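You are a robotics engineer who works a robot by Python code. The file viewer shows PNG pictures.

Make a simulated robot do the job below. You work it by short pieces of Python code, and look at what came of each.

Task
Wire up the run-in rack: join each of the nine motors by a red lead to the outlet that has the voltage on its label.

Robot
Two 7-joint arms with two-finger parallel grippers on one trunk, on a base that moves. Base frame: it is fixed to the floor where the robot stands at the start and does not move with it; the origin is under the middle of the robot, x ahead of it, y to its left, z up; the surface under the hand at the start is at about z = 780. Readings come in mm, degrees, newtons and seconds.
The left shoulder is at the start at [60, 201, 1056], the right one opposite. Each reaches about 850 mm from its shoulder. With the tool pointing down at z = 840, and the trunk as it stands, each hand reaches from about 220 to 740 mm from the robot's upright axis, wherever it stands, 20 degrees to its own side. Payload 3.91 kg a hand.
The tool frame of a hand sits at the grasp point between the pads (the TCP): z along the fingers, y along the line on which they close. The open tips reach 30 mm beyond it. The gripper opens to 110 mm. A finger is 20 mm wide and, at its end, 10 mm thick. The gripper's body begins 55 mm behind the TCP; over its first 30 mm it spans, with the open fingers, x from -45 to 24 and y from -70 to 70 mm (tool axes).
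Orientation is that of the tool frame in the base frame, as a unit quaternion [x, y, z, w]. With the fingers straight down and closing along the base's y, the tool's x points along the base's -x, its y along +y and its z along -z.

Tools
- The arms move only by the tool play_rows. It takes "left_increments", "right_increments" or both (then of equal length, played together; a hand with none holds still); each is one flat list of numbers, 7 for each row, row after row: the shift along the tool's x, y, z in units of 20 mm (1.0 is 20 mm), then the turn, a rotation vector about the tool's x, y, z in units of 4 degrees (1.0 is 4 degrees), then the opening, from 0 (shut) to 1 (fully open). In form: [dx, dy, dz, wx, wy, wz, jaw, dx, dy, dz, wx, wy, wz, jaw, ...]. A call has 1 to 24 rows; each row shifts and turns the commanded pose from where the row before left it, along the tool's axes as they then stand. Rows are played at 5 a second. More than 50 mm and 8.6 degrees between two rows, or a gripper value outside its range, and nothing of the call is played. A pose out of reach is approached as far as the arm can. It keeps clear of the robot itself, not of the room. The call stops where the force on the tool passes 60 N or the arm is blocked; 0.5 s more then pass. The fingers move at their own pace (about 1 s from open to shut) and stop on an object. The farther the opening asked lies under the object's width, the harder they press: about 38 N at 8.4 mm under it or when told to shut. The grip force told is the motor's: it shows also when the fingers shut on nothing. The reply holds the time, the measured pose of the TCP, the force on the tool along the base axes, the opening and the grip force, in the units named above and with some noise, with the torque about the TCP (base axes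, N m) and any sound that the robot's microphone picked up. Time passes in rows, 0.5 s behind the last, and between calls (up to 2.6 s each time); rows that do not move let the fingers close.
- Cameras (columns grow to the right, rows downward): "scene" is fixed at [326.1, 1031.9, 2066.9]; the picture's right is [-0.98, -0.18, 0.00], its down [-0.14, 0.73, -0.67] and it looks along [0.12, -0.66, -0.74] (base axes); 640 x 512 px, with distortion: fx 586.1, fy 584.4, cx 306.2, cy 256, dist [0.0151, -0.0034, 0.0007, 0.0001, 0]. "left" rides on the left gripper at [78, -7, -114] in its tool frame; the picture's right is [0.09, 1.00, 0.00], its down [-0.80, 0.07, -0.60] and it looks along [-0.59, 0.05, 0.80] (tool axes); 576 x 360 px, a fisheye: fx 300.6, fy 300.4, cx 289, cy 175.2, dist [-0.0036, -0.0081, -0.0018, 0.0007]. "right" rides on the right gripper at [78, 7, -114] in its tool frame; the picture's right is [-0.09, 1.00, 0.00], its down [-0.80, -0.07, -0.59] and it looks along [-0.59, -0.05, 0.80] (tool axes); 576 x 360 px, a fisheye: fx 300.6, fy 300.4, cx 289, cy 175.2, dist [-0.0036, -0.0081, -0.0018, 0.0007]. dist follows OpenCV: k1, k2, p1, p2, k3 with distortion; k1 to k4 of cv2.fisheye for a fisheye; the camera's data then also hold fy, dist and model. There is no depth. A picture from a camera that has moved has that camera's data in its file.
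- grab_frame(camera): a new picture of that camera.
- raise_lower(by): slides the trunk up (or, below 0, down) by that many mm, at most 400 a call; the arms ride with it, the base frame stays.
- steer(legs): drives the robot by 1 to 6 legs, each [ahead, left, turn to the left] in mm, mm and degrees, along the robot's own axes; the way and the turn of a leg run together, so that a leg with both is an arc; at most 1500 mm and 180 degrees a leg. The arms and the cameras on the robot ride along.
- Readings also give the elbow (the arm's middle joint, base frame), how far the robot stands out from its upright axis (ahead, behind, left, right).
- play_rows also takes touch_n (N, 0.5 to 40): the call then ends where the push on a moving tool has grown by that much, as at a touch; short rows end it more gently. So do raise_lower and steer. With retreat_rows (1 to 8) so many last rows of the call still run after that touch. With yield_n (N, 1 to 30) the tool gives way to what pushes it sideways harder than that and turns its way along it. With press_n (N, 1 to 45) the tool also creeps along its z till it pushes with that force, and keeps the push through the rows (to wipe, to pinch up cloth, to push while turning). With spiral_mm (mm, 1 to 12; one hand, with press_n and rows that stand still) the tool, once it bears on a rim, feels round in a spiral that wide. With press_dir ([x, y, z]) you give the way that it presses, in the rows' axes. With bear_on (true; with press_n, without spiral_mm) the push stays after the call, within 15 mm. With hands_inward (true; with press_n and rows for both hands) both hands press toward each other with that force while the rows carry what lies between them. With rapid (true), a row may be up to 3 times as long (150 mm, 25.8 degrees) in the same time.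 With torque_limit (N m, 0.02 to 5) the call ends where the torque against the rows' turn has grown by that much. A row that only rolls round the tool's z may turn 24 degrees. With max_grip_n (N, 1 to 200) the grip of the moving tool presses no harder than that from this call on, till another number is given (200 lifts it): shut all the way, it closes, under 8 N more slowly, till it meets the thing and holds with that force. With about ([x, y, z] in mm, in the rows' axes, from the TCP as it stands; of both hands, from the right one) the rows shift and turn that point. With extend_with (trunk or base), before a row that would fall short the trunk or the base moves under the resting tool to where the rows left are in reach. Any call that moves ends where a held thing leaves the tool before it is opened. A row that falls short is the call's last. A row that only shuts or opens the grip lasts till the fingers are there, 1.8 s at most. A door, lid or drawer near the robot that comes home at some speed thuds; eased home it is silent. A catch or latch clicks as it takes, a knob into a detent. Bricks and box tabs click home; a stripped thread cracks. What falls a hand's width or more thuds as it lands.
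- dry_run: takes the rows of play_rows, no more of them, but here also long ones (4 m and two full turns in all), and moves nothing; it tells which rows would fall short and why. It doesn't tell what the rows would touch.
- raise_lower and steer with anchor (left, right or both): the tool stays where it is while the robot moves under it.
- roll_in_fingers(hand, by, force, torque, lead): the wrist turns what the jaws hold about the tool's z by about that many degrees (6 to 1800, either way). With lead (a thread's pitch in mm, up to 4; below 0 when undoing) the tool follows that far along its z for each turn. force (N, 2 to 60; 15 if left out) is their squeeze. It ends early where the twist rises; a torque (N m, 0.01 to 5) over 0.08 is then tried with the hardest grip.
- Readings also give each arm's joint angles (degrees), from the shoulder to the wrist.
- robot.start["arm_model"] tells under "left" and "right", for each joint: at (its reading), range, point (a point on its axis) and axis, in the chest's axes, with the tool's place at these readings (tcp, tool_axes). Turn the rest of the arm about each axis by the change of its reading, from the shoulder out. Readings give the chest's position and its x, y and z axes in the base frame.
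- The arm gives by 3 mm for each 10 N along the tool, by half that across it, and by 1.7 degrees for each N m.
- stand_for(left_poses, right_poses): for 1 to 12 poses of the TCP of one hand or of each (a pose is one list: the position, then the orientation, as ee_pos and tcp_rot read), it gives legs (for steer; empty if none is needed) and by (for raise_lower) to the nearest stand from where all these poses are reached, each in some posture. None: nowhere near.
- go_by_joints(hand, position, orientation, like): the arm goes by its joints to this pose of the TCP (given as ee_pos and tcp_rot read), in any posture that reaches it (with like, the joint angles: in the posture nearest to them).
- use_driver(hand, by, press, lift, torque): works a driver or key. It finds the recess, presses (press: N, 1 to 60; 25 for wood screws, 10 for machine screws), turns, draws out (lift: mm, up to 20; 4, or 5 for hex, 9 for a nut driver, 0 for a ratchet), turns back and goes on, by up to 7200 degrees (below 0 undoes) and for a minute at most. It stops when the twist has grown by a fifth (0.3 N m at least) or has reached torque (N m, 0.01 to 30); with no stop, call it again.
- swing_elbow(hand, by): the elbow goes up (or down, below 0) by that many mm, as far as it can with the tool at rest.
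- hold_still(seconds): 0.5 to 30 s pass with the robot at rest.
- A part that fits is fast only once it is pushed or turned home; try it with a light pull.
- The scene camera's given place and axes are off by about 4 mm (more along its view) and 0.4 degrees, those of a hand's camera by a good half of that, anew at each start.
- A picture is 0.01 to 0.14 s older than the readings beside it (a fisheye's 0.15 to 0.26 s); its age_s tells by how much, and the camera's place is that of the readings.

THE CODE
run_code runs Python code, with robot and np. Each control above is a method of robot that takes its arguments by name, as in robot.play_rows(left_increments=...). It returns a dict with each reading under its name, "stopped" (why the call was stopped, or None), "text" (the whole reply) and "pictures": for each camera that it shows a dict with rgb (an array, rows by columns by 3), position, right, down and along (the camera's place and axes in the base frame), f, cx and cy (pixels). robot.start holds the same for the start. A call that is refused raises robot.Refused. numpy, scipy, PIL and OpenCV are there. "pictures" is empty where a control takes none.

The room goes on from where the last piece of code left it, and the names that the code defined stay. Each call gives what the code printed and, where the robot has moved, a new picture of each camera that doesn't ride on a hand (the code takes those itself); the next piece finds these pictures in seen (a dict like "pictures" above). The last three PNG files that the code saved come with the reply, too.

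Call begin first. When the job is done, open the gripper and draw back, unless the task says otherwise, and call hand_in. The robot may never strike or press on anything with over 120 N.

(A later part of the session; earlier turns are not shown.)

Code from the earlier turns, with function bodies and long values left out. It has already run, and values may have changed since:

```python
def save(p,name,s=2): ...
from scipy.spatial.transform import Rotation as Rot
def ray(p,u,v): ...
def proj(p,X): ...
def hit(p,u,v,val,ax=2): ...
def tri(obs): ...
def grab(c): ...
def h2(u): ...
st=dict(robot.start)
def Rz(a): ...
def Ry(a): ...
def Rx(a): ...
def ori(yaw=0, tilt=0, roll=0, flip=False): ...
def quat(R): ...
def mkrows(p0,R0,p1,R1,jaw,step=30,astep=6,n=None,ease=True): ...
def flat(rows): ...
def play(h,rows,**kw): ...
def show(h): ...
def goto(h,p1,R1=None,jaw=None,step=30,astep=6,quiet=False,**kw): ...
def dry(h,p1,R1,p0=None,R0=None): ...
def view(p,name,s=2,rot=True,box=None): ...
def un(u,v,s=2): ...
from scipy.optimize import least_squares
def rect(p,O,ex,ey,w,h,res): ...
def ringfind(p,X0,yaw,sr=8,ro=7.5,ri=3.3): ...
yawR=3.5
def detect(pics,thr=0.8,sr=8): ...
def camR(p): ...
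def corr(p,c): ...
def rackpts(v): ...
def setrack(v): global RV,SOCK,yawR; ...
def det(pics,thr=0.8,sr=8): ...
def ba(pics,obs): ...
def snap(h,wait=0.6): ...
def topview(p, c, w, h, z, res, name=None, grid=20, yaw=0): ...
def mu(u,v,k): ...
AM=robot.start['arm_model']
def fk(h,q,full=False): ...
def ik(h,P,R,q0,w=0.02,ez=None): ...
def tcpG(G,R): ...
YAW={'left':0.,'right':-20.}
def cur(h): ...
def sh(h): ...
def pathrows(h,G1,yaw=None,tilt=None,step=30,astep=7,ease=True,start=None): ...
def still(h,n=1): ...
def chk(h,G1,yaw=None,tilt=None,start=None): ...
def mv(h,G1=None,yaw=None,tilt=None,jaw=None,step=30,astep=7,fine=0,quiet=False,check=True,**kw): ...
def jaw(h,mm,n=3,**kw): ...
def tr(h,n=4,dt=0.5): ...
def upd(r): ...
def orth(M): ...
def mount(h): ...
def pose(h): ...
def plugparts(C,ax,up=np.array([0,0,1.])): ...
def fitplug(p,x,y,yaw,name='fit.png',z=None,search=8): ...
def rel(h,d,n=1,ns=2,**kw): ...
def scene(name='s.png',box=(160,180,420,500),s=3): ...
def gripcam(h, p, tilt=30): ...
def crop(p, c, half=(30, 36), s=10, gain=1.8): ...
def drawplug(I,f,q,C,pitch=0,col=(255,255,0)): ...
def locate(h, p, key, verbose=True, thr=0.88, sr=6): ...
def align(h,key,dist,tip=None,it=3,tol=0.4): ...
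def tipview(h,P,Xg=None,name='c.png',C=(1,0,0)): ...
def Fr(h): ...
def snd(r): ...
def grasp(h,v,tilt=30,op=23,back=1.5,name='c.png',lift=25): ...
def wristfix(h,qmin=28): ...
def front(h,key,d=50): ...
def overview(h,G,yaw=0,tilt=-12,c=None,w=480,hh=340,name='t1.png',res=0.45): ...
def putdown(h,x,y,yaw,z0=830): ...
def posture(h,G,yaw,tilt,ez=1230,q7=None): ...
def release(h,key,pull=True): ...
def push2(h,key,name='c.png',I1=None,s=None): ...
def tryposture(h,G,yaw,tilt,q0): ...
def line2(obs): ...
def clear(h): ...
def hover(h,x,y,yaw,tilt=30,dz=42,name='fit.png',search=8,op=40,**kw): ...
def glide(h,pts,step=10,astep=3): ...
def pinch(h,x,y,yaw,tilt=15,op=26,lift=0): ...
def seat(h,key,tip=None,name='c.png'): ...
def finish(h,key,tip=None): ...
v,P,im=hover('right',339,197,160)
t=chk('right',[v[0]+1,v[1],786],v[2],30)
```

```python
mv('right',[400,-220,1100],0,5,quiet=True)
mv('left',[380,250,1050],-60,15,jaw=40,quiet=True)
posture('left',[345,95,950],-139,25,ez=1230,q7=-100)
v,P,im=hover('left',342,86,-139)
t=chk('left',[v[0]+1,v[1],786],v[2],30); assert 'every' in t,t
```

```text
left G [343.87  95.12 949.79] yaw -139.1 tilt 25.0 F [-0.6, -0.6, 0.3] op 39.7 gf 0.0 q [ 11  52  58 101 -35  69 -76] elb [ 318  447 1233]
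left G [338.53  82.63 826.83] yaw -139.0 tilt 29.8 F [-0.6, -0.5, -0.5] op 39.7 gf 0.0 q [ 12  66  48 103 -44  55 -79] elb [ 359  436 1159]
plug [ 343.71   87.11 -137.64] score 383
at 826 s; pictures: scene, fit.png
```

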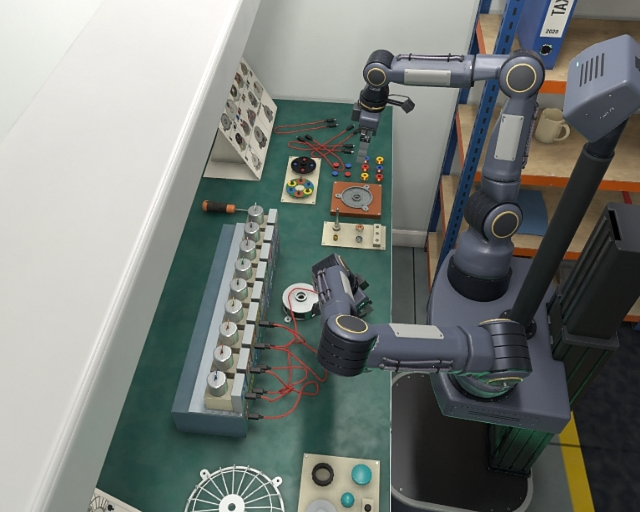

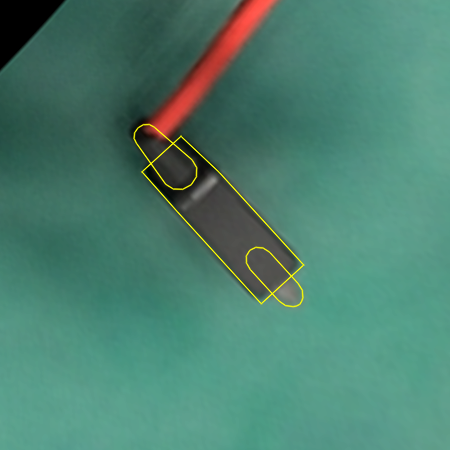

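```python
P=grasp('left',v,back=1.0,name=None)
glide('left',[([350,100,900],-145,30),([350,130,980],-160,30),([320,230,970],-175,30)])
scene('s1.png',(200,220,420,460),4)
print(chk('left',[300,310,830],-185,30))
```

```text
STOPPED: stopped in row 8 (left hand): the force on the tool changed by as much as was asked; the commanded pose now li
touch z 785.4 opening 10.7
left G [319.96 230.25 970.6 ] yaw -174.9 tilt 29.7 F [1.1, 0.5, -0.2] op 10.7 gf 37.9 q [  26   49   66  103  -34   93 -116] elb [ 285  510 1227]
every row is in reach
at 842 s; pictures: scene, s1.png
```

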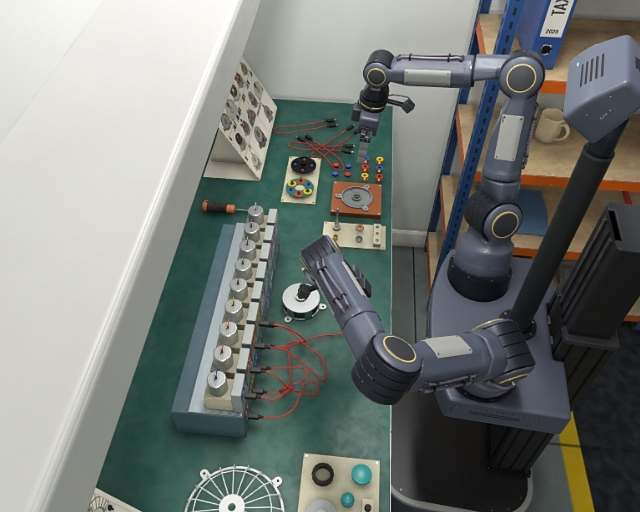

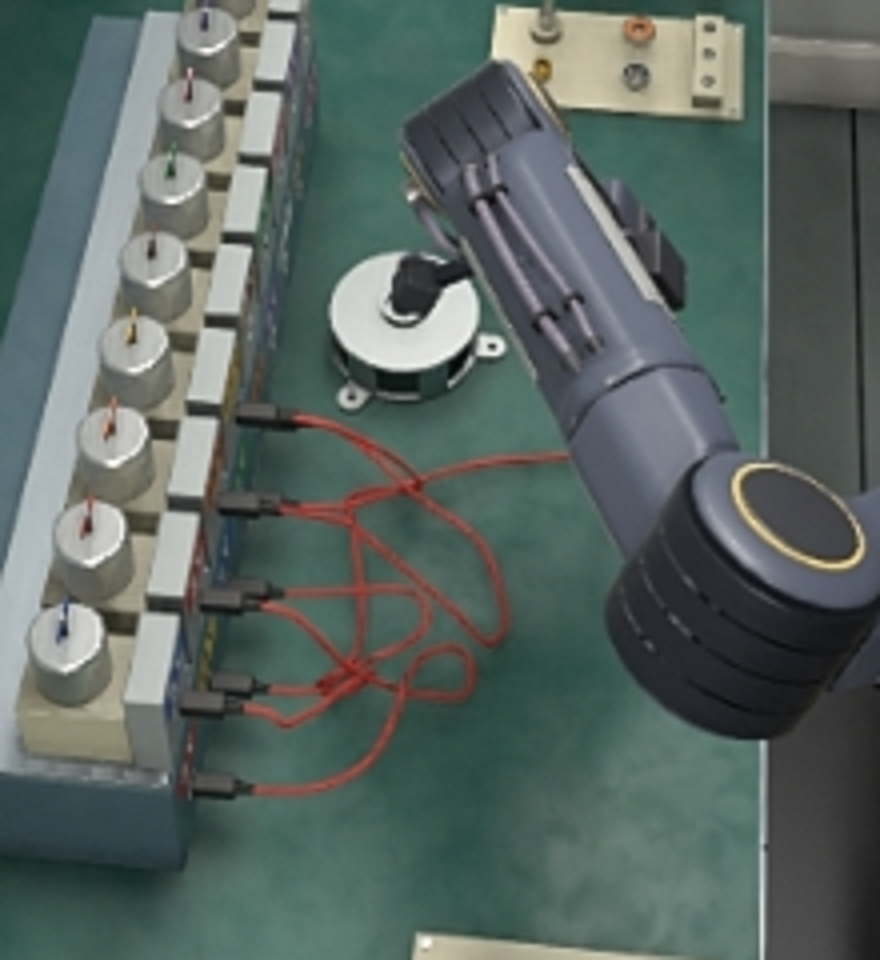

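```python
putdown('left',300,268,-185)
mv('left',[340,260,1000],-150,20,quiet=True)
P=overview('left',[385,220,1060],0,-14,c=[410,200],w=520)
```

```text
left G [299.57 268.28 829.55] yaw -184.9 tilt 30.1 F [0.5, 0.2, -0.5] op 10.7 gf 38.0 q [  31   62   55  111  -54   83 -123] elb [ 313  528 1151]
STOPPED: stopped in row 7 (left hand): the force on the tool changed by as much as was asked; the commanded pose now li
left G [300.59 268.91 787.55] yaw -184.8 tilt 30.0 F [-0.4, 0.0, -0.5] op 10.7 gf 37.9 q [  31   67   50  110  -59   80 -123] elb [ 322  526 1122]
left G [ 387.49  219.15 1058.81] yaw 0.0 tilt -13.9 F [-0.1, -0.7, 0.1] op 109.2 gf 0.0 q [  0  29  36  89 -24  92  42] elb [ 217  430 1333]
at 859 s; pictures: scene, t1.png
```

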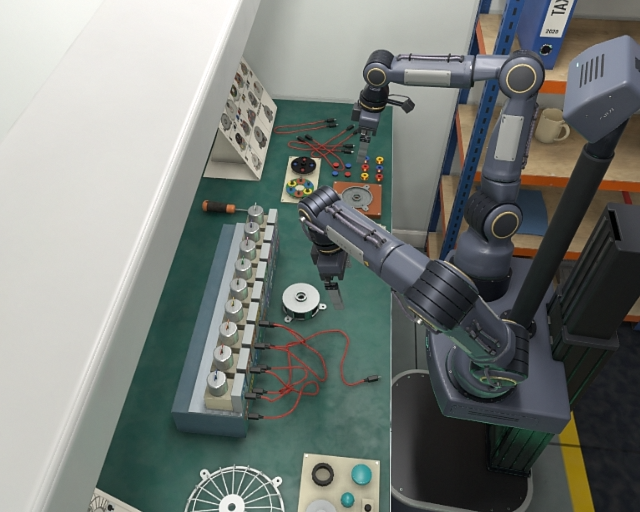

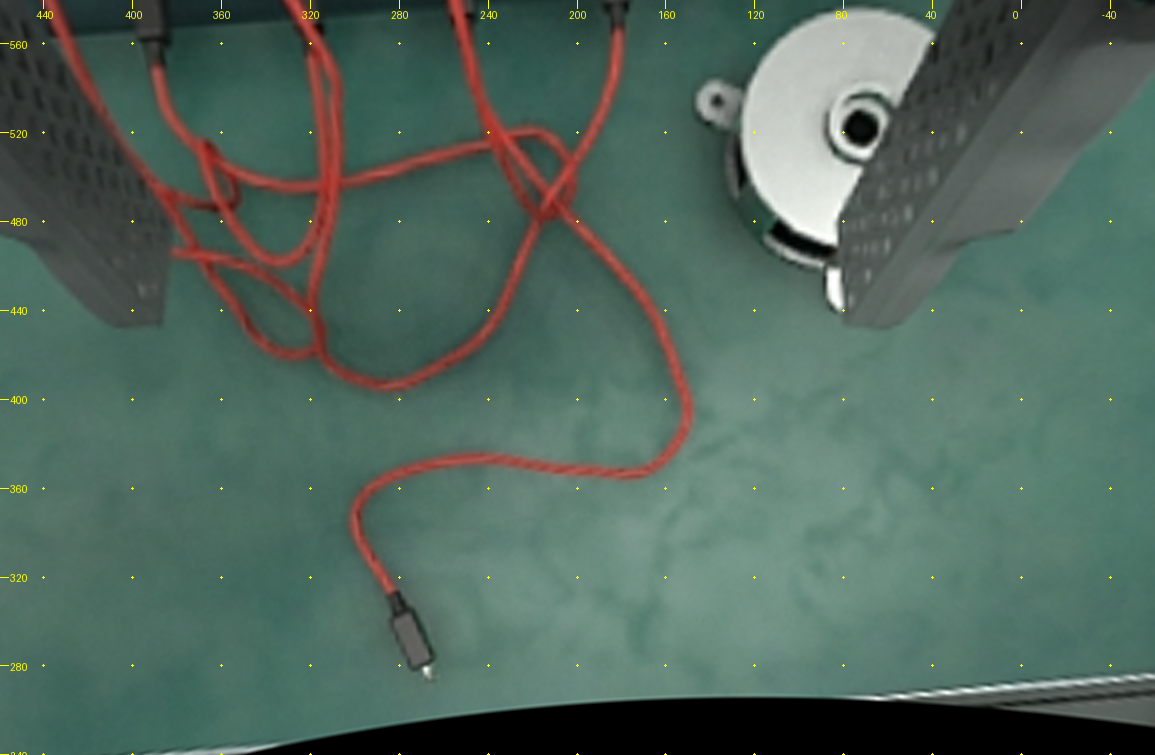

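```python
S=grab('scene'); view(S,'s.png',2,False)
print('shelf foot',hit(S,432,312,0),'wall foot',hit(S,410,246,0),'bench corner',hit(S,393,104,780),hit(S,275,99,780))
for z in (1000,1100,1200): print(z,hit(S,482,70,z))
```

```text
shelf foot [  64.45 -569.74    0.  ] wall foot [ 184.34 -948.25    0.  ] bench corner [ 351.3  -940.51  780.  ] [ 805.04 -891.6   780.  ]
1000 [  65.71 -861.96 1000.  ]
1100 [  90.12 -684.45 1100.  ]
1200 [ 114.52 -506.94 1200.  ]
at 859 s; pictures: s.png
```

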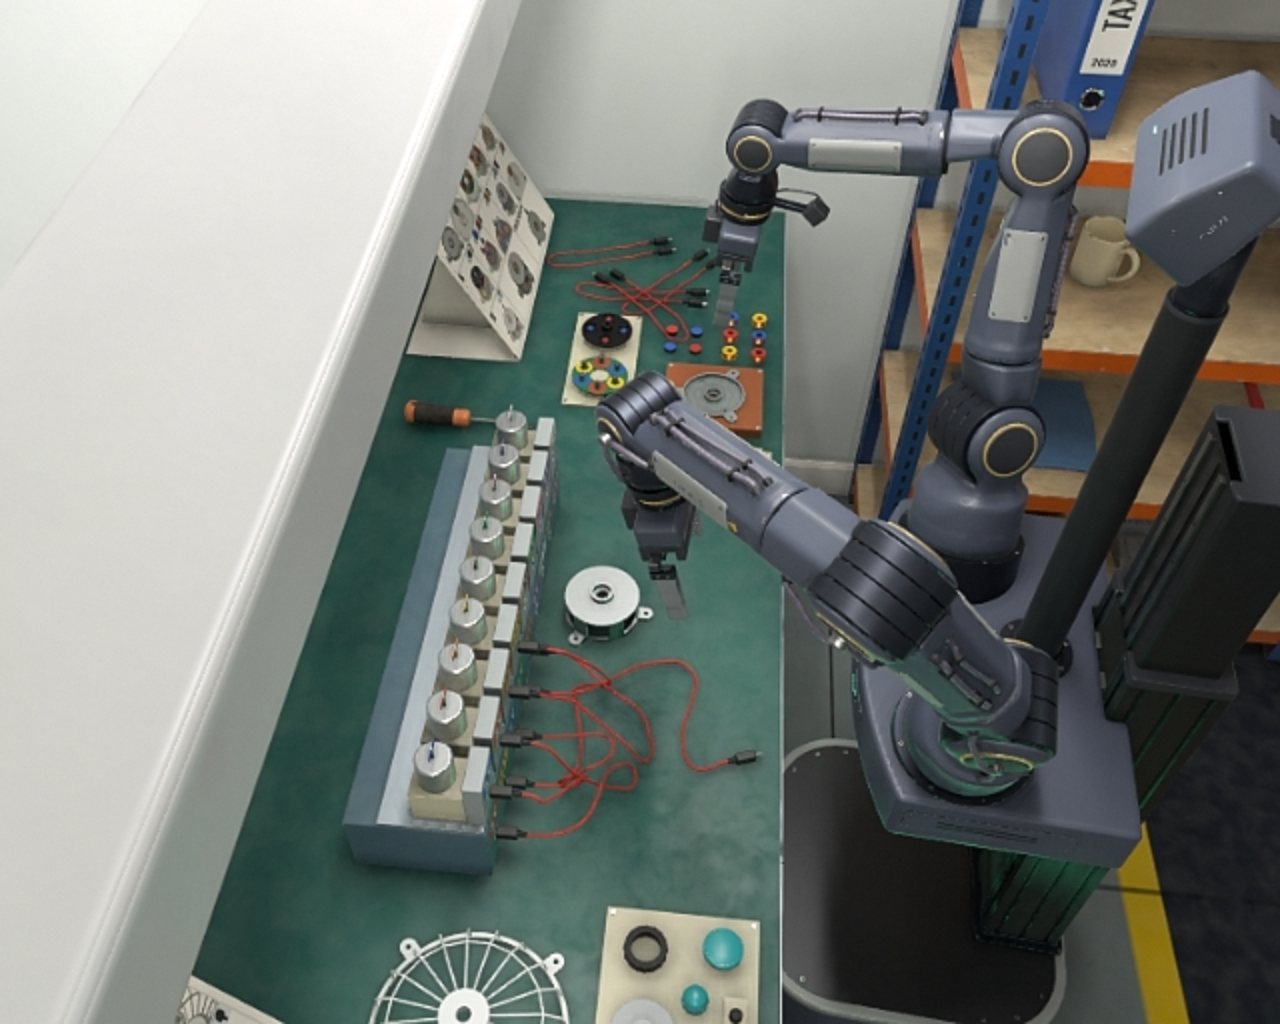

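```python
print(proj(S,[64,-570,1000]),proj(S,[64,-570,1400]))
mv('left',[430,380,1120],0,10,quiet=True)
R=ori(0,10); q,e=ik('right',tcpG([520,-80,1150],R),R,[0,25,0,80,0,70,0],ez=1375); print(q,e,fk('right',q,True)[2][3])
upd(robot.go_by_joints(hand='right',position=tcpG([520,-80,1150],R).tolist(),orientation=quat(R),like=q.tolist())); YAW['right']=0; sh('right'); print(st['stands out'])
r=upd(robot.steer(legs=[[20,-300,0]])); print(st['robot x, y, heading'],st['stands out'],snd(r)); sh('right')
```

```text
[483.85 119.37] [519.2  -11.13]
[-33.76  23.52 -29.94  69.88  -9.5   81.55   5.98] 0.03151637412848957 [ 168.84 -112.16 1373.23]
right G [ 520.18  -79.87 1150.77] yaw 0.0 tilt 9.8 F [0.9, 0.2, -0.4] op 109.6 gf 0.0 q [-34  23 -31  70  -9  82   6] elb [ 166 -112 1373]
[552.0, 287.0, 397.0, 297.0]
[22.7, -176.5, 0.7] [552.0, 287.0, 397.0, 298.0] []
right G [ 544.66 -380.92 1149.83] yaw 0.3 tilt 9.8 F [0.4, 0.5, -0.6] op 109.6 gf 0.1 q [-34  23 -31  70  -9  82   6] elb [ 192 -414 1372]
at 866 s; pictures: scene
```

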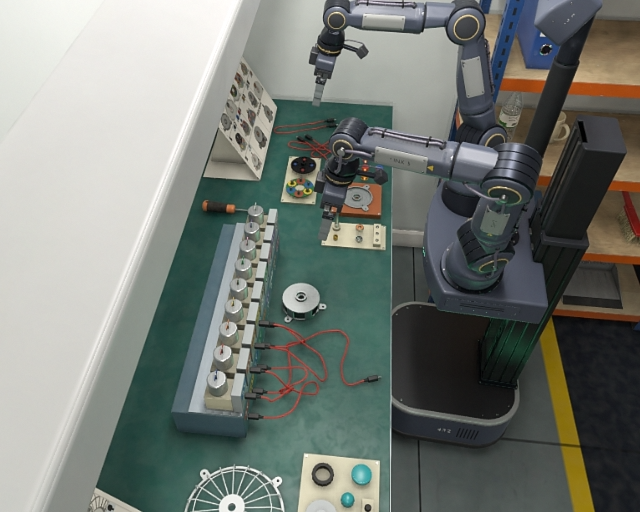

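```python
r=upd(robot.steer(legs=[[45,-55,0]])); print(st['robot x, y, heading'],st['stands out'],snd(r))
mv('right',[560,-620,1010],-15,-10)
Pp=snap('right'); topview(Pp,[570,-660],420,380,784,0.33,'t1.png',20); view(Pp,'r.png')
```

```text
[67.0, -234.7, 0.6] [552.0, 287.0, 397.0, 297.0] []
right G [ 560.   -619.38 1008.7 ] yaw -14.9 tilt -9.9 F [-0.5, 0.9, -0.2] op 109.6 gf 0.1 q [ -5  35 -35  67  -1  85  -8] elb [ 318 -509 1324]
at 871 s; pictures: scene, t1.png, r.png
```

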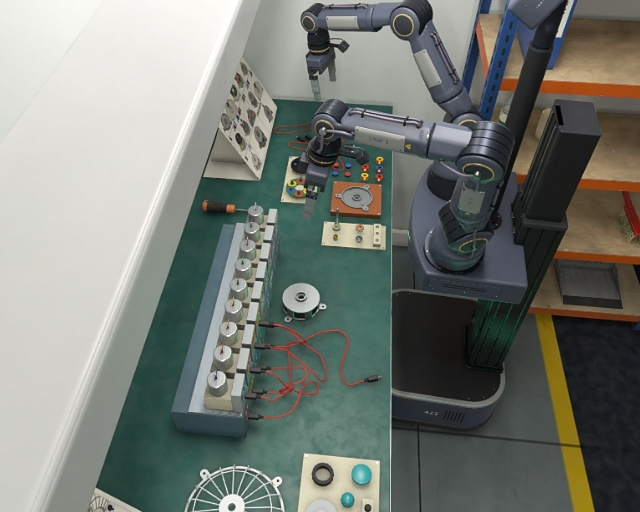

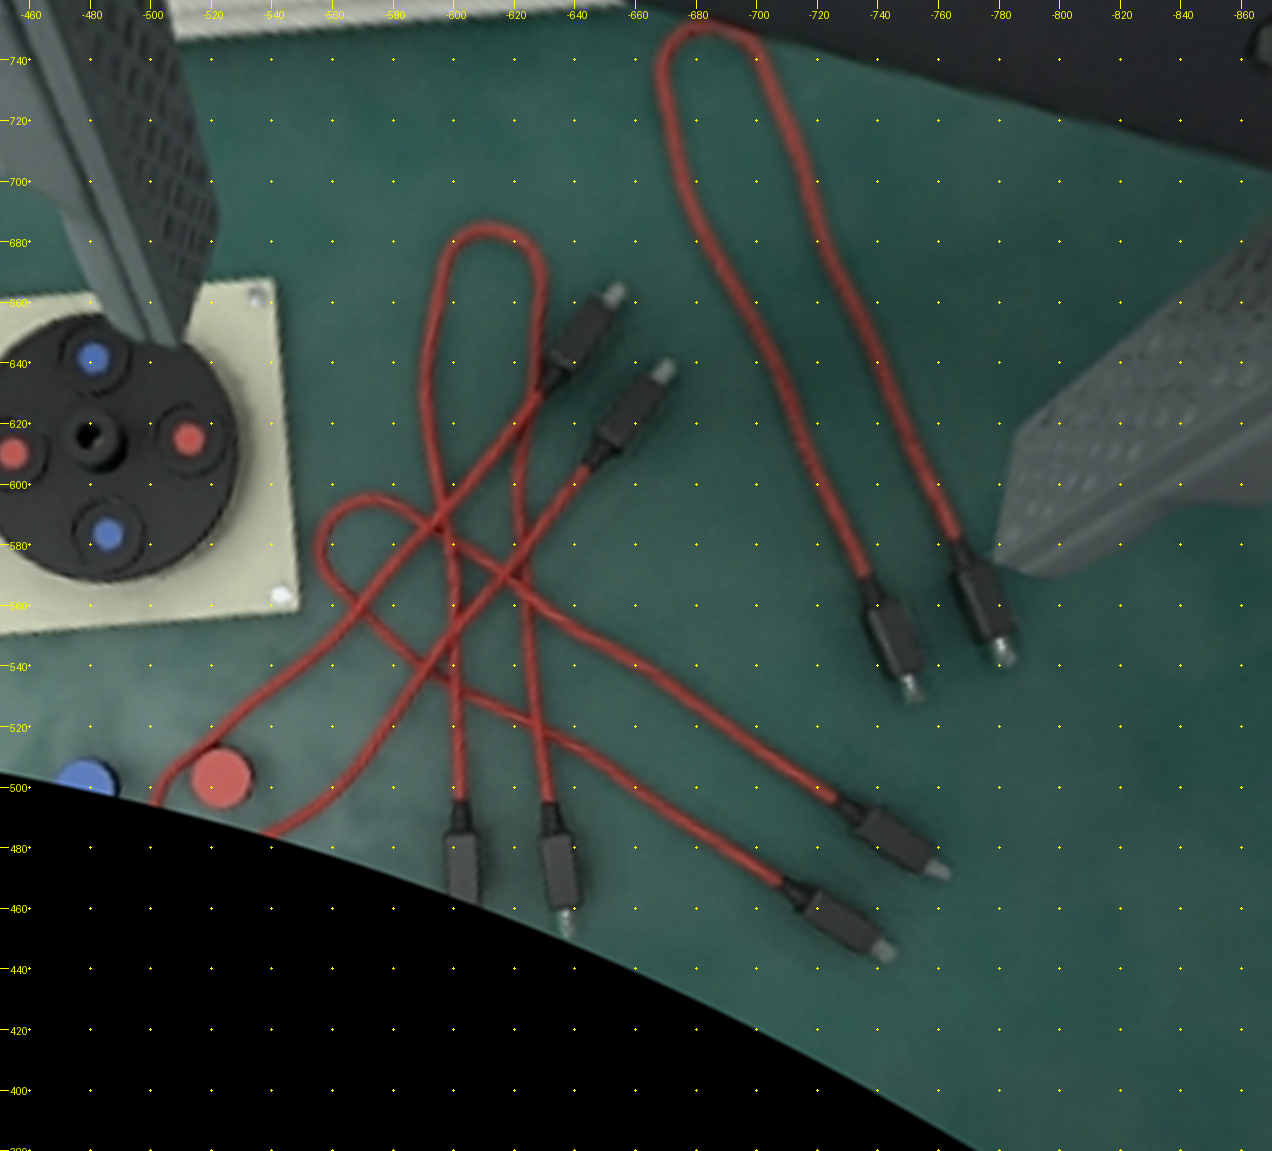

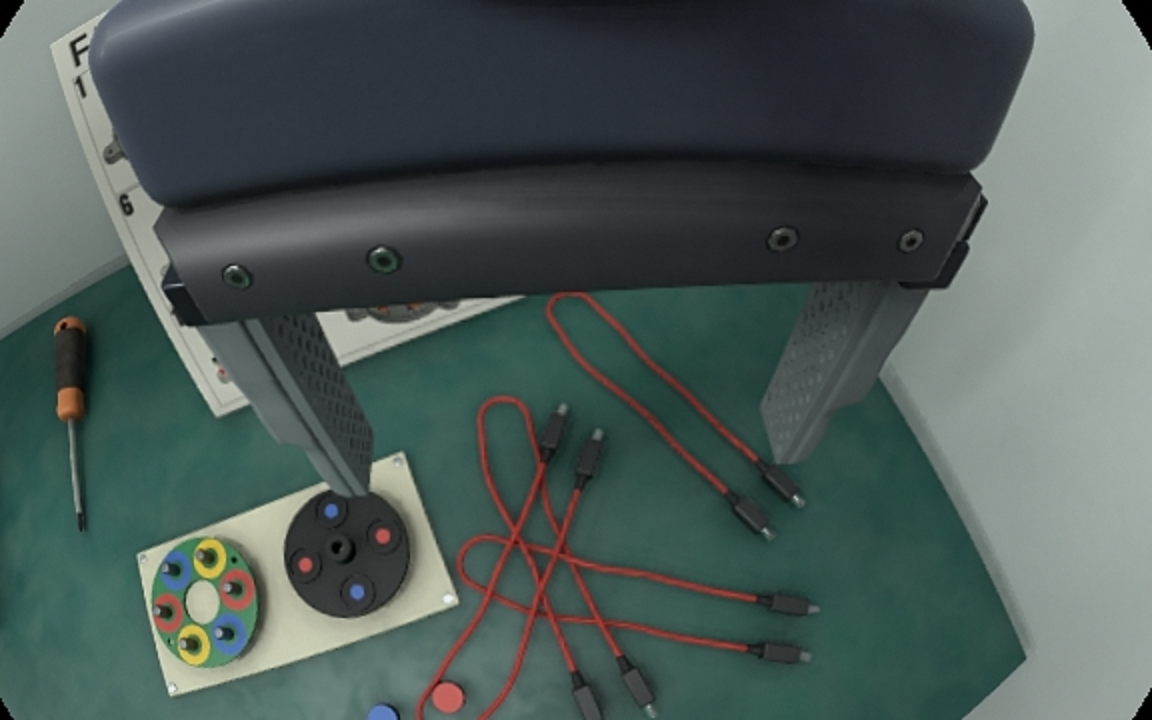

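```python
mv('right',[575,-605,830],0,10,jaw=70,step=15)
P=snap('right'); topview(P,[565,-605],110,130,785,0.12,'t1.png',20)
mv('right',[560,-640,900],-50,15,step=15)
mv('right',[575,-635,820],-60,20,step=15)
P=snap('right'); topview(P,[565,-605],110,130,785,0.12,'t2.png',20)
```

```text
right G [ 575.72 -604.55  831.77] yaw -0.2 tilt 9.9 F [0.4, -0.6, 0.3] op 69.9 gf 0.0 q [  3  39 -26  95   4  32 -26] elb [ 339 -533 1298]
right G [ 559.99 -640.25  899.67] yaw -50.2 tilt 15.3 F [0.0, -0.1, 0.5] op 69.9 gf 0.0 q [-19  38 -54  98   7  35  22] elb [ 323 -462 1333]
right G [ 574.63 -633.67  819.66] yaw -59.7 tilt 19.9 F [0.8, -0.8, 0.3] op 69.9 gf 0.1 q [-17  52 -52  98  14  22  33] elb [ 379 -433 1279]
at 880 s; pictures: scene, t1.png, t2.png
```

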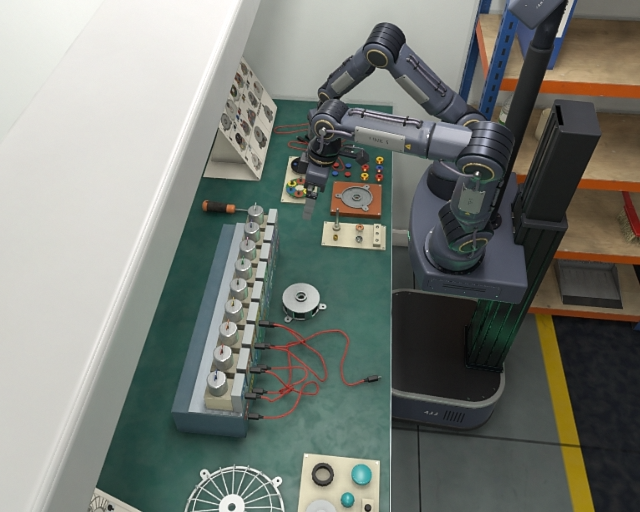

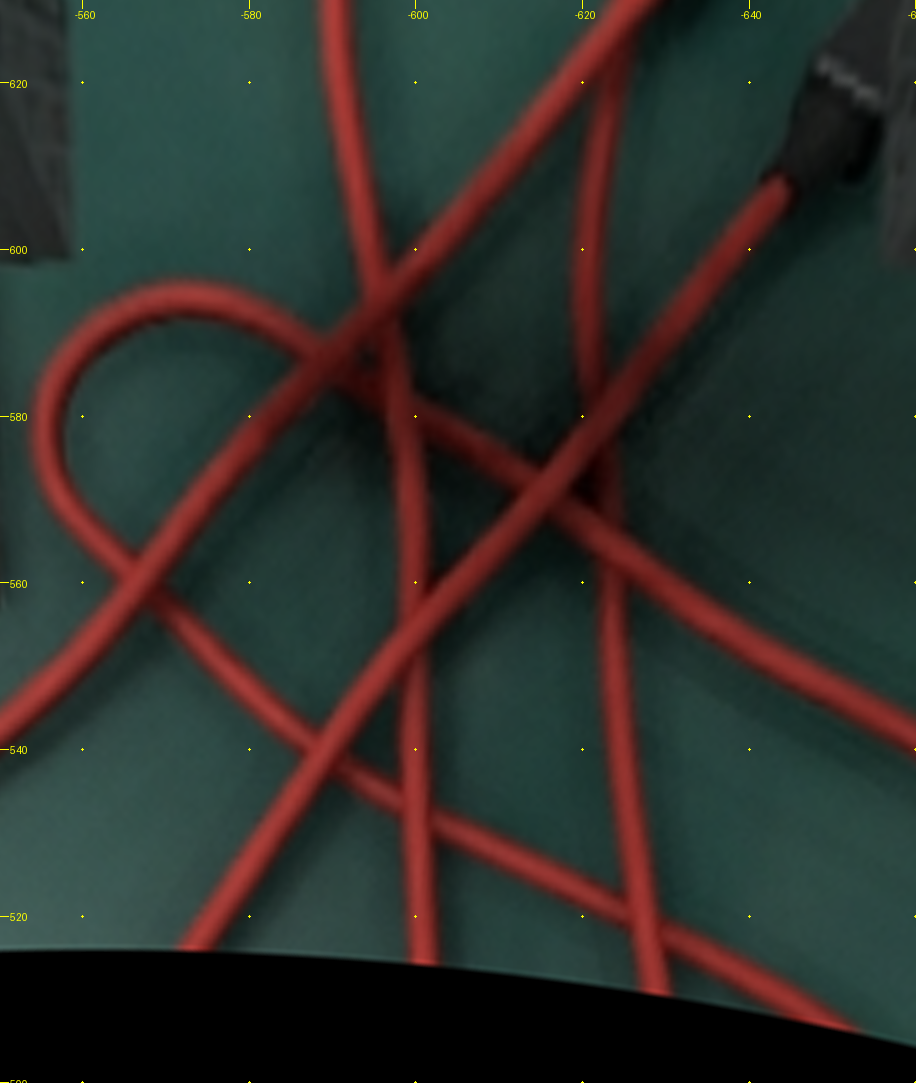

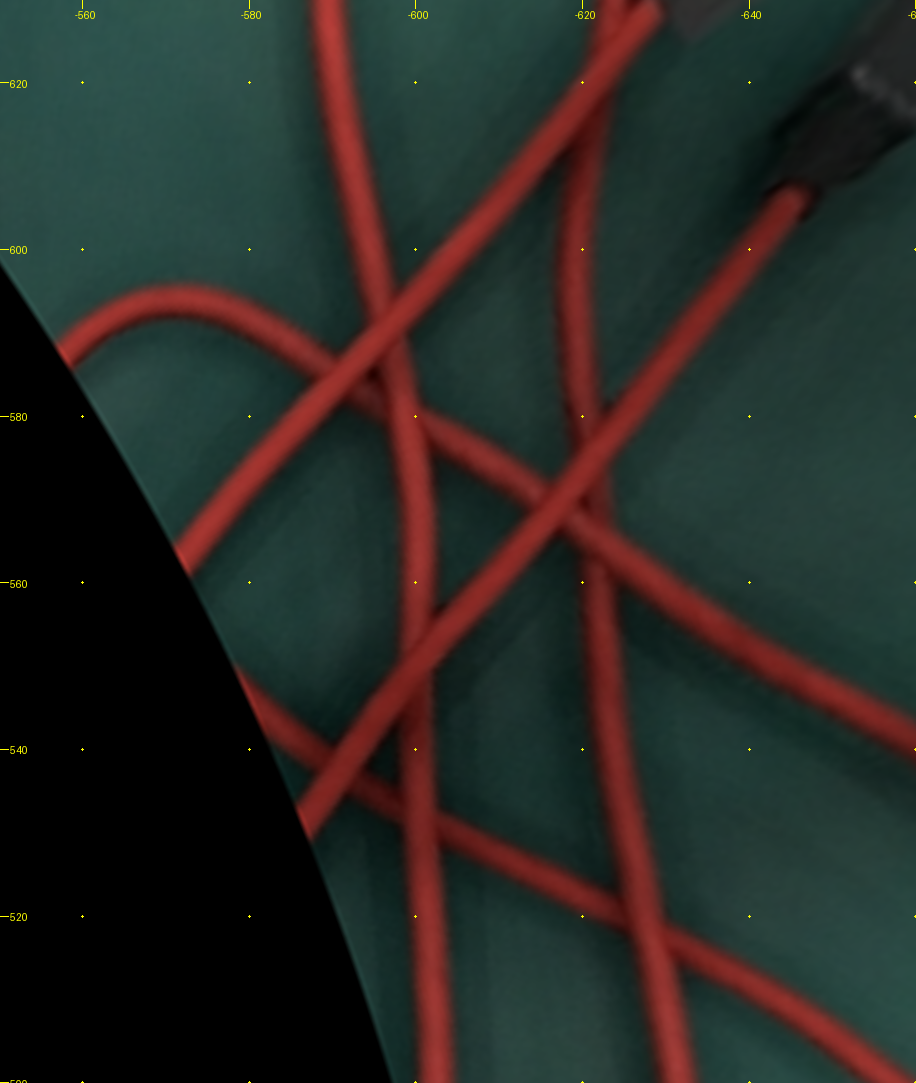

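```python
mv('right',[610,-650,880],-40,25,jaw=36,step=15,quiet=True)
v,P,im=hover('right',623,-659,-37,op=36)
t=chk('right',[v[0],v[1],786],v[2],30); print(t); print(st['stands out'])
```

```text
right G [ 628.52 -663.44  828.04] yaw -37.2 tilt 29.8 F [-0.2, 0.8, 1.5] op 35.7 gf 0.1 q [ -6  48 -41  95   6   8  14] elb [ 372 -484 1279]
plug [ 622.07 -657.49  -38.04] score 350
every row is in reach
[584.0, 287.0, 397.0, 466.0]
at 884 s; pictures: scene, fit.png
```

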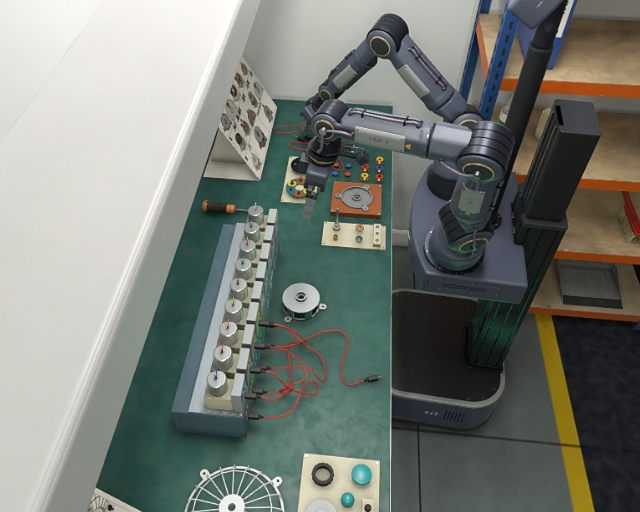

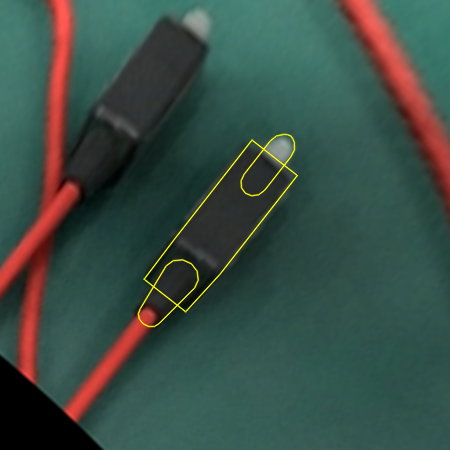

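```python
upd(robot.swing_elbow(hand='right',by=-50)); sh('right'); print(st['stands out'])
P=snap('right'); v,_=fitplug(P,*v,search=0,name=None)
P=grasp('right',v,op=21,back=1.5)
glide('right',[([600,-640,860],-38,30),([570,-605,920],-38,32),([545,-570,975],-38,35)],step=8)
mv('left',[470,-250,950],-75,25)
view(snap('left'),'l.png')
```

```text
right G [ 628.31 -662.84  827.83] yaw -37.2 tilt 29.8 F [0.4, 0.2, 0.4] op 35.7 gf 0.1 q [-20  64 -69  96  80  25 -44] elb [ 410 -385 1231]
[584.0, 287.0, 397.0, 466.0]
plug [ 622.01 -657.48  -38.48] score 340
STOPPED: stopped in row 8 (right hand): the force on the tool changed by as much as was asked; the commanded pose now l
touch z 785.5 opening 10.8
right G [ 544.76 -566.21  976.94] yaw -38.0 tilt 35.3 F [0.5, -0.1, -0.4] op 10.8 gf 38.0 q [-60  58 -96 118  64  30 -27] elb [ 267 -262 1310]
left G [ 470.42 -251.96  951.26] yaw -74.8 tilt 25.0 F [0.2, 0.0, 0.2] op 109.2 gf 0.1 q [  7  35  43 113 -37  39 -19] elb [ 310   90 1307]
at 906 s; pictures: scene, c.png, l.png
```

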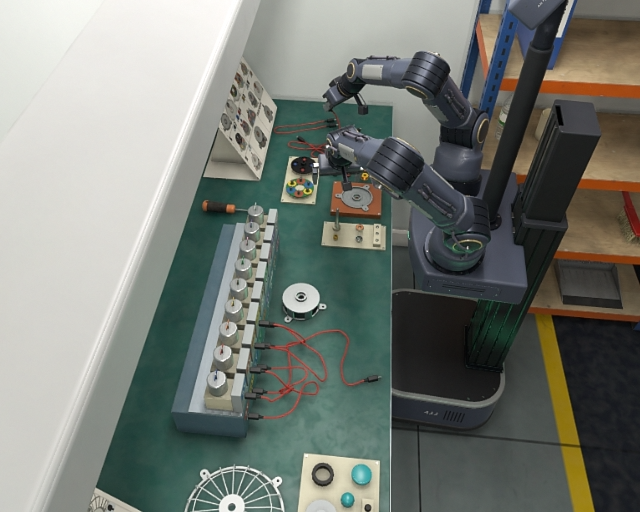

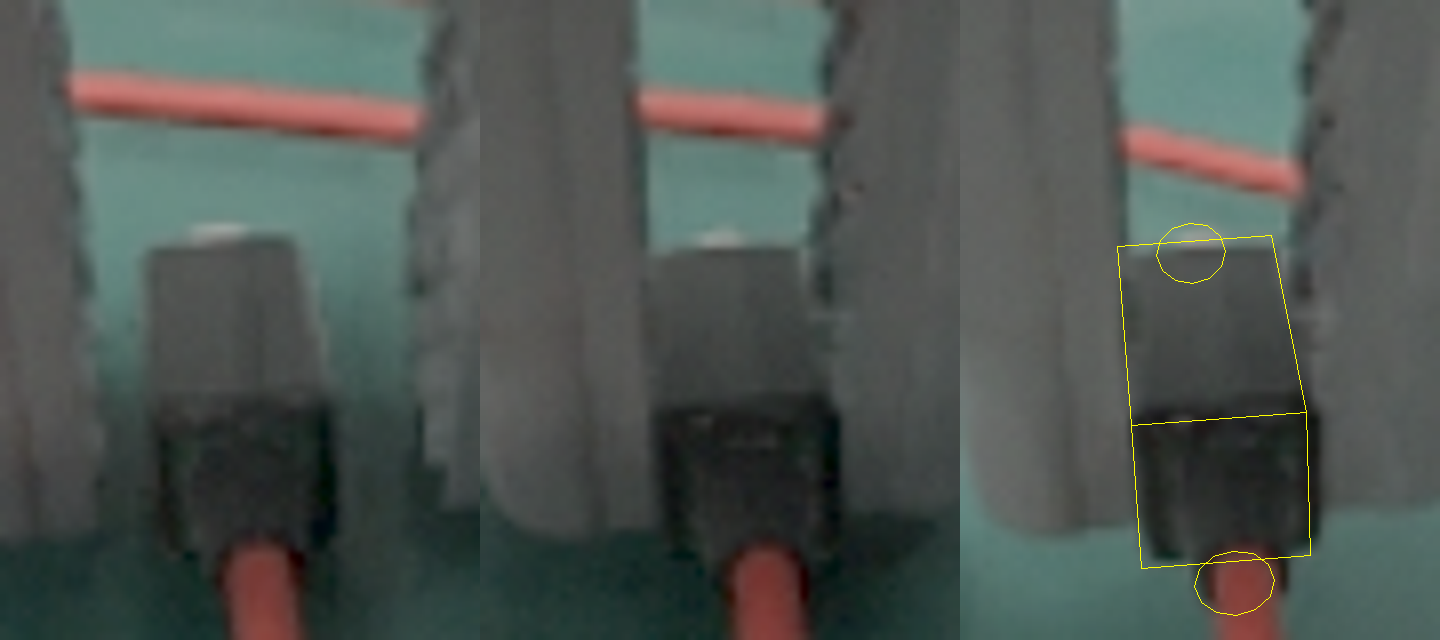

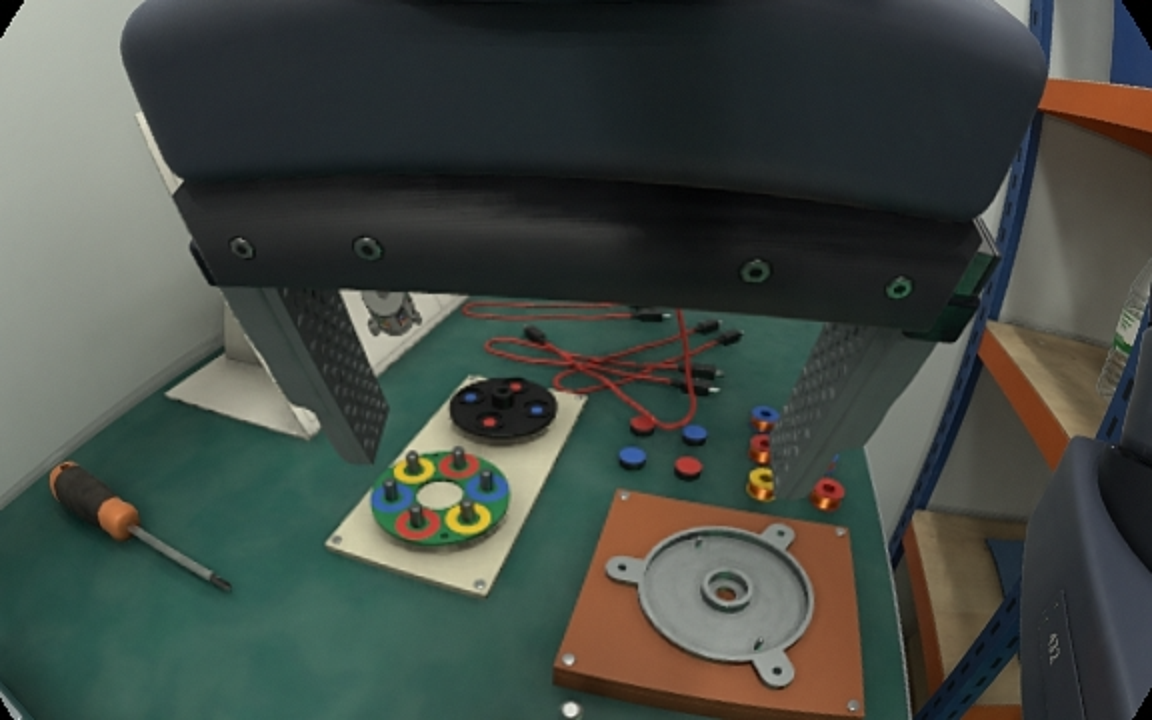

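```python
glide('right',[([555,-575,1040],-38,38),([610,-615,1130],-38,42),([660,-655,1210],-38,48)],step=8)
view(snap('left'),'l1.png',3,box=(130,60,400,240))
glide('right',[([678,-668,1270],-38,52),([660,-650,1340],-35,58)],step=8)
view(snap('left'),'l2.png',3,box=(130,60,400,240)); print(st['stands out'])
```

```text
right G [ 658.54 -658.9  1208.52] yaw -38.1 tilt 47.6 F [-0.2, 0.3, -0.1] op 10.8 gf 37.7 q [ -45   53 -110   75   51   53  -12] elb [ 318 -324 1312]
right G [ 660.81 -649.19 1340.98] yaw -35.3 tilt 58.2 F [-0.1, 0.3, -0.2] op 10.8 gf 37.9 q [ -48   48 -117   61   49   58  -10] elb [ 292 -333 1334]
[605.0, 287.0, 395.0, 436.0]
at 920 s; pictures: scene, l1.png, l2.png
```

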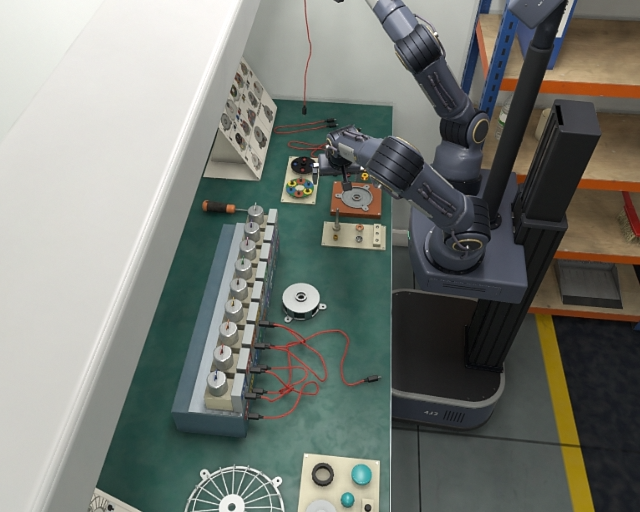

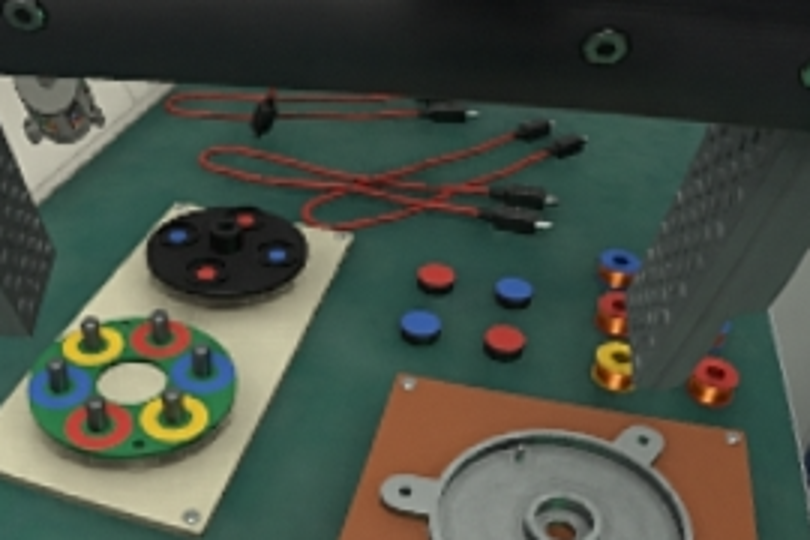

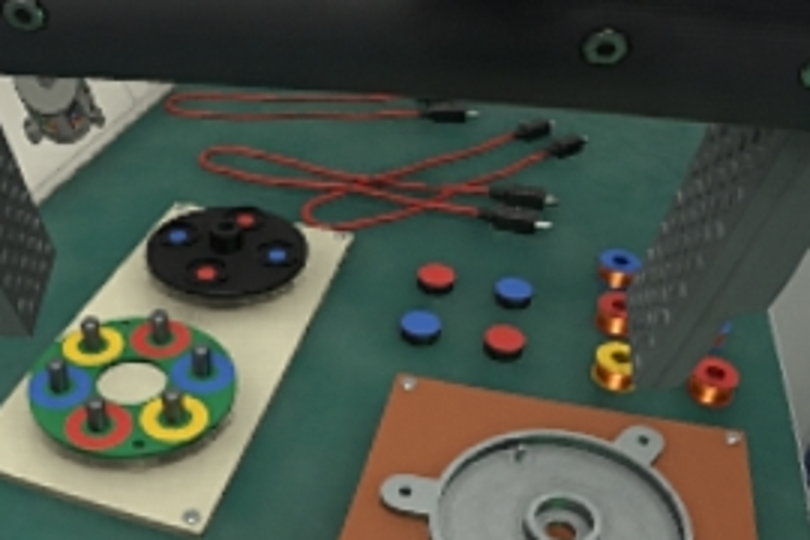

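```python
def drive(x,y,order='xy'):
    X,Y,H=st['robot x, y, heading']; d=Rz(-H)@np.array([x-X,y-Y,0])
    legs=[[d[0],0,0],[0,d[1],0]] if order=='xy' else [[0,d[1],0],[d[0],0,0]]
    legs=[[float(a) for a in l] for l in legs if abs(l[0])+abs(l[1])>4]
    r=upd(robot.steer(legs=legs)); print('base',st['robot x, y, heading'],st['stands out'],snd(r))
    assert not r['stopped']
mv('left',[450,50,1100],-20,10,quiet=True)
mv('right',[550,-500,1350],-15,52,step=12)
drive(0,50)
R=ori(-15,52); G=cur('right')[0]
q,e=ik('right',tcpG(G,R),R,[30,15,70,85,-60,70,30],ez=1330); print(q,e,fk('right',q,True)[2][3])
upd(robot.go_by_joints(hand='right',position=tcpG(G,R).tolist(),orientation=quat(R),like=q.tolist())); sh('right')
mv('right',[345,0,1290],-40,35,step=10,astep=4)
mv('left',[340,230,930],-95,35,jaw=110)
upd(robot.hold_still(seconds=2))
P=snap('left'); S=scene('s1.png',(260,180,420,380),4); view(P,'l.png')
```

```text
right G [ 548.53 -498.85 1350.31] yaw -15.0 tilt 52.1 F [0.0, 0.0, 0.3] op 10.8 gf 37.8 q [ -83   48 -133   79   46   69  -23] elb [ 153 -274 1350]
base [1.5, 49.4, 0.3] [491.0, 287.0, 367.0, 309.0] []
[-115.52  -16.9   -63.99   79.14  -72.74   87.35   45.09] 0.11989762306247637 [ 104.54 -341.19 1331.17]
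Traceback (most recent call last):
  File "code97", line 13, in <module>
    upd(robot.go_by_joints(hand='right',position=tcpG(G,R).tolist(),orientation=quat(R),like=q.tolist())); sh('right')
        ~~~~~~~~~~~~~~~~~~^^^^^^^^^^^^^^^^^^^^^^^^^^^^^^^^^^^^^^^^^^^^^^^^^^^^^^^^^^^^^^^^^^^^^^^^^^^^^^
Refused: it found no way there; nothing moved
at 931 s; pictures: scene
```

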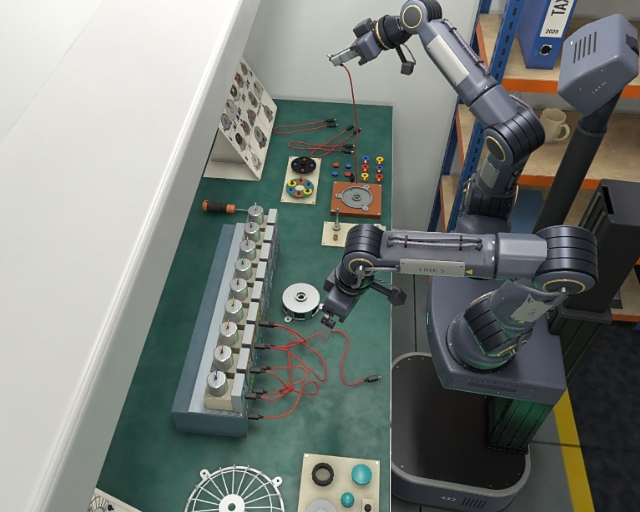

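```python
def ik2(h,P,R,side=1,out=110,q7s=(40,-90,140)):
    # elbow about 'out' mm outside of the shoulder-wrist plane
    rg=np.array(AM[h]['range'],float); sg=1 if h=='left' else -1; best=None
    for a in q7s:
        q0=np.array([20,25,50,90,-50,60,a],float)
        def f(q):
            p,r,pts,_=fk(h,q,True); n=np.cross([0,0,1.],pts[5]-pts[1]); n/=np.linalg.norm(n)
            return np.concatenate([p-P,np.degrees(Rot.from_matrix(R.T@r).as_rotvec())*3,(q-q0)*0.02,[((pts[3]-pts[1])@n*sg-out)*0.1]])
        s=least_squares(f,q0,bounds=(np.maximum(rg[:,0]+3,[-90,-10,-60,0,-200,0,-200]),rg[:,1]-3))
        if best is None or s.cost<best.cost: best=s
    return best.x,np.linalg.norm(best.fun[:6])
def posture2(h,G=None,yaw=None,tilt=None,out=110,q7s=(40,-90,140)):
    G0,y0,t0=cur(h); G=G0 if G is None else G; yaw=y0 if yaw is None else yaw; tilt=t0 if tilt is None else tilt
    R=ori(yaw,tilt); P=tcpG(G,R); q,e=ik2(h,P,R,out=out,q7s=q7s); print(q,round(e,2),fk(h,q,True)[2][3]); assert e<1.5
    upd(robot.go_by_joints(hand=h,position=P.tolist(),orientation=quat(R),like=q.tolist())); YAW[h]=yaw
    upd(robot.hold_still(seconds=0.5)); sh(h)
posture2('right',out=110)
mv('right',[345,0,1290],-40,35,step=10,astep=4)
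mv('left',[340,230,930],-95,35,jaw=110)
upd(robot.hold_still(seconds=2))
P=snap('left'); S=scene('s1.png',(260,180,420,380),4); view(P,'l.png')
```

```text
[ 14.04  -5.66  37.23  79.21 -43.82  67.83  32.89] 0.03 [  29.04 -255.42 1376.37]
Traceback (most recent call last):
  File "code98", line 18, in <module>
    posture2('right',out=110)
    ~~~~~~~~^^^^^^^^^^^^^^^^^
  File "code98", line 16, in posture2
    upd(robot.go_by_joints(hand=h,position=P.tolist(),orientation=quat(R),like=q.tolist())); YAW[h]=yaw
        ~~~~~~~~~~~~~~~~~~^^^^^^^^^^^^^^^^^^^^^^^^^^^^^^^^^^^^^^^^^^^^^^^^^^^^^^^^^^^^^^^^
Refused: it found no way there; nothing moved
at 934 s; pictures: scene
```

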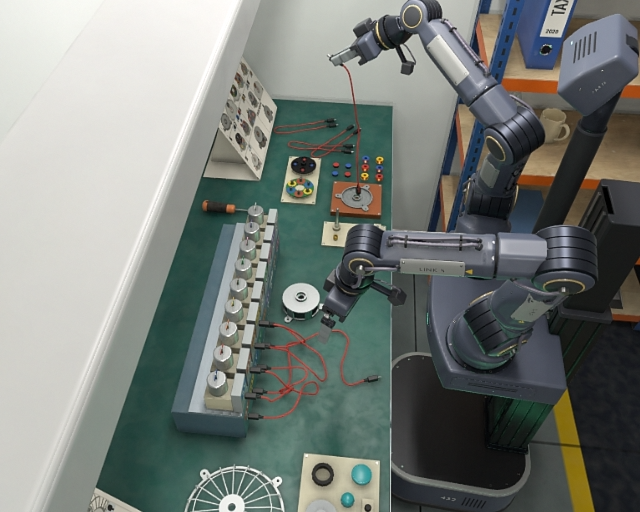

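```python
def elbout(h,q=None):
    q=st[h+'_joint angles'] if q is None else q; pts=fk(h,q,True)[2]; n=np.cross([0,0,1.],pts[5]-pts[1]); n/=np.linalg.norm(n)
    return (pts[3]-pts[1])@n*(1 if h=='left' else -1)
def swivel(h,out=110,stepmm=45):
    rg=np.array(AM[h]['range'],float); G,y,t=cur(h); R=ori(y,t); P=tcpG(G,R)
    o0=elbout(h); n=int(np.ceil(abs(out-o0)/stepmm)); q=np.array(st[h+'_joint angles'],float)
    for o in np.linspace(o0,out,n+1)[1:]:
        q0=np.clip(q,rg[:,0]+4,rg[:,1]-4)
        def f(q):
            p,r=fk(h,q); return np.concatenate([p-P,np.degrees(Rot.from_matrix(R.T@r).as_rotvec())*3,(q-q0)*0.02,[(elbout(h,q)-o)*0.3]])
        s=least_squares(f,q0,bounds=(rg[:,0]+3,rg[:,1]-3)); q=s.x
        if np.linalg.norm(s.fun[:6])>2: print('swivel stuck',o); break
        upd(robot.go_by_joints(hand=h,position=P.tolist(),orientation=quat(R),like=q.tolist()))
    upd(robot.hold_still(seconds=0.5)); print('out',round(elbout(h))); sh(h)
swivel('right',110)
mv('right',[345,0,1290],-40,35,step=10,astep=4)
mv('left',[340,230,930],-95,35,jaw=110)
upd(robot.hold_still(seconds=2))
P=snap('left'); S=scene('s1.png',(260,180,420,380),4); view(P,'l.png')
```

```text
swivel stuck 71.27635040156682
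out 18
right G [ 482.14 -214.22 1352.12] yaw -14.9 tilt 52.0 F [0.2, -0.2, -0.1] op 10.8 gf 38.0 q [-117   20 -116   79  -16   60   16] elb [   9 -160 1390]
right G [ 345.31    0.86 1288.62] yaw -40.0 tilt 35.3 F [-1.2, 0.1, -1.3] op 10.8 gf 37.6 q [-111   41  -90   74   -8   95   59] elb [ -19  -43 1368]
left G [340.61 230.48 928.79] yaw -95.0 tilt 34.9 F [-0.3, -0.1, 0.2] op 109.2 gf 0.0 q [  33   16   21  121   10   50 -114] elb [ 136  412 1341]
at 955 s; pictures: scene, s1.png, l.png
```

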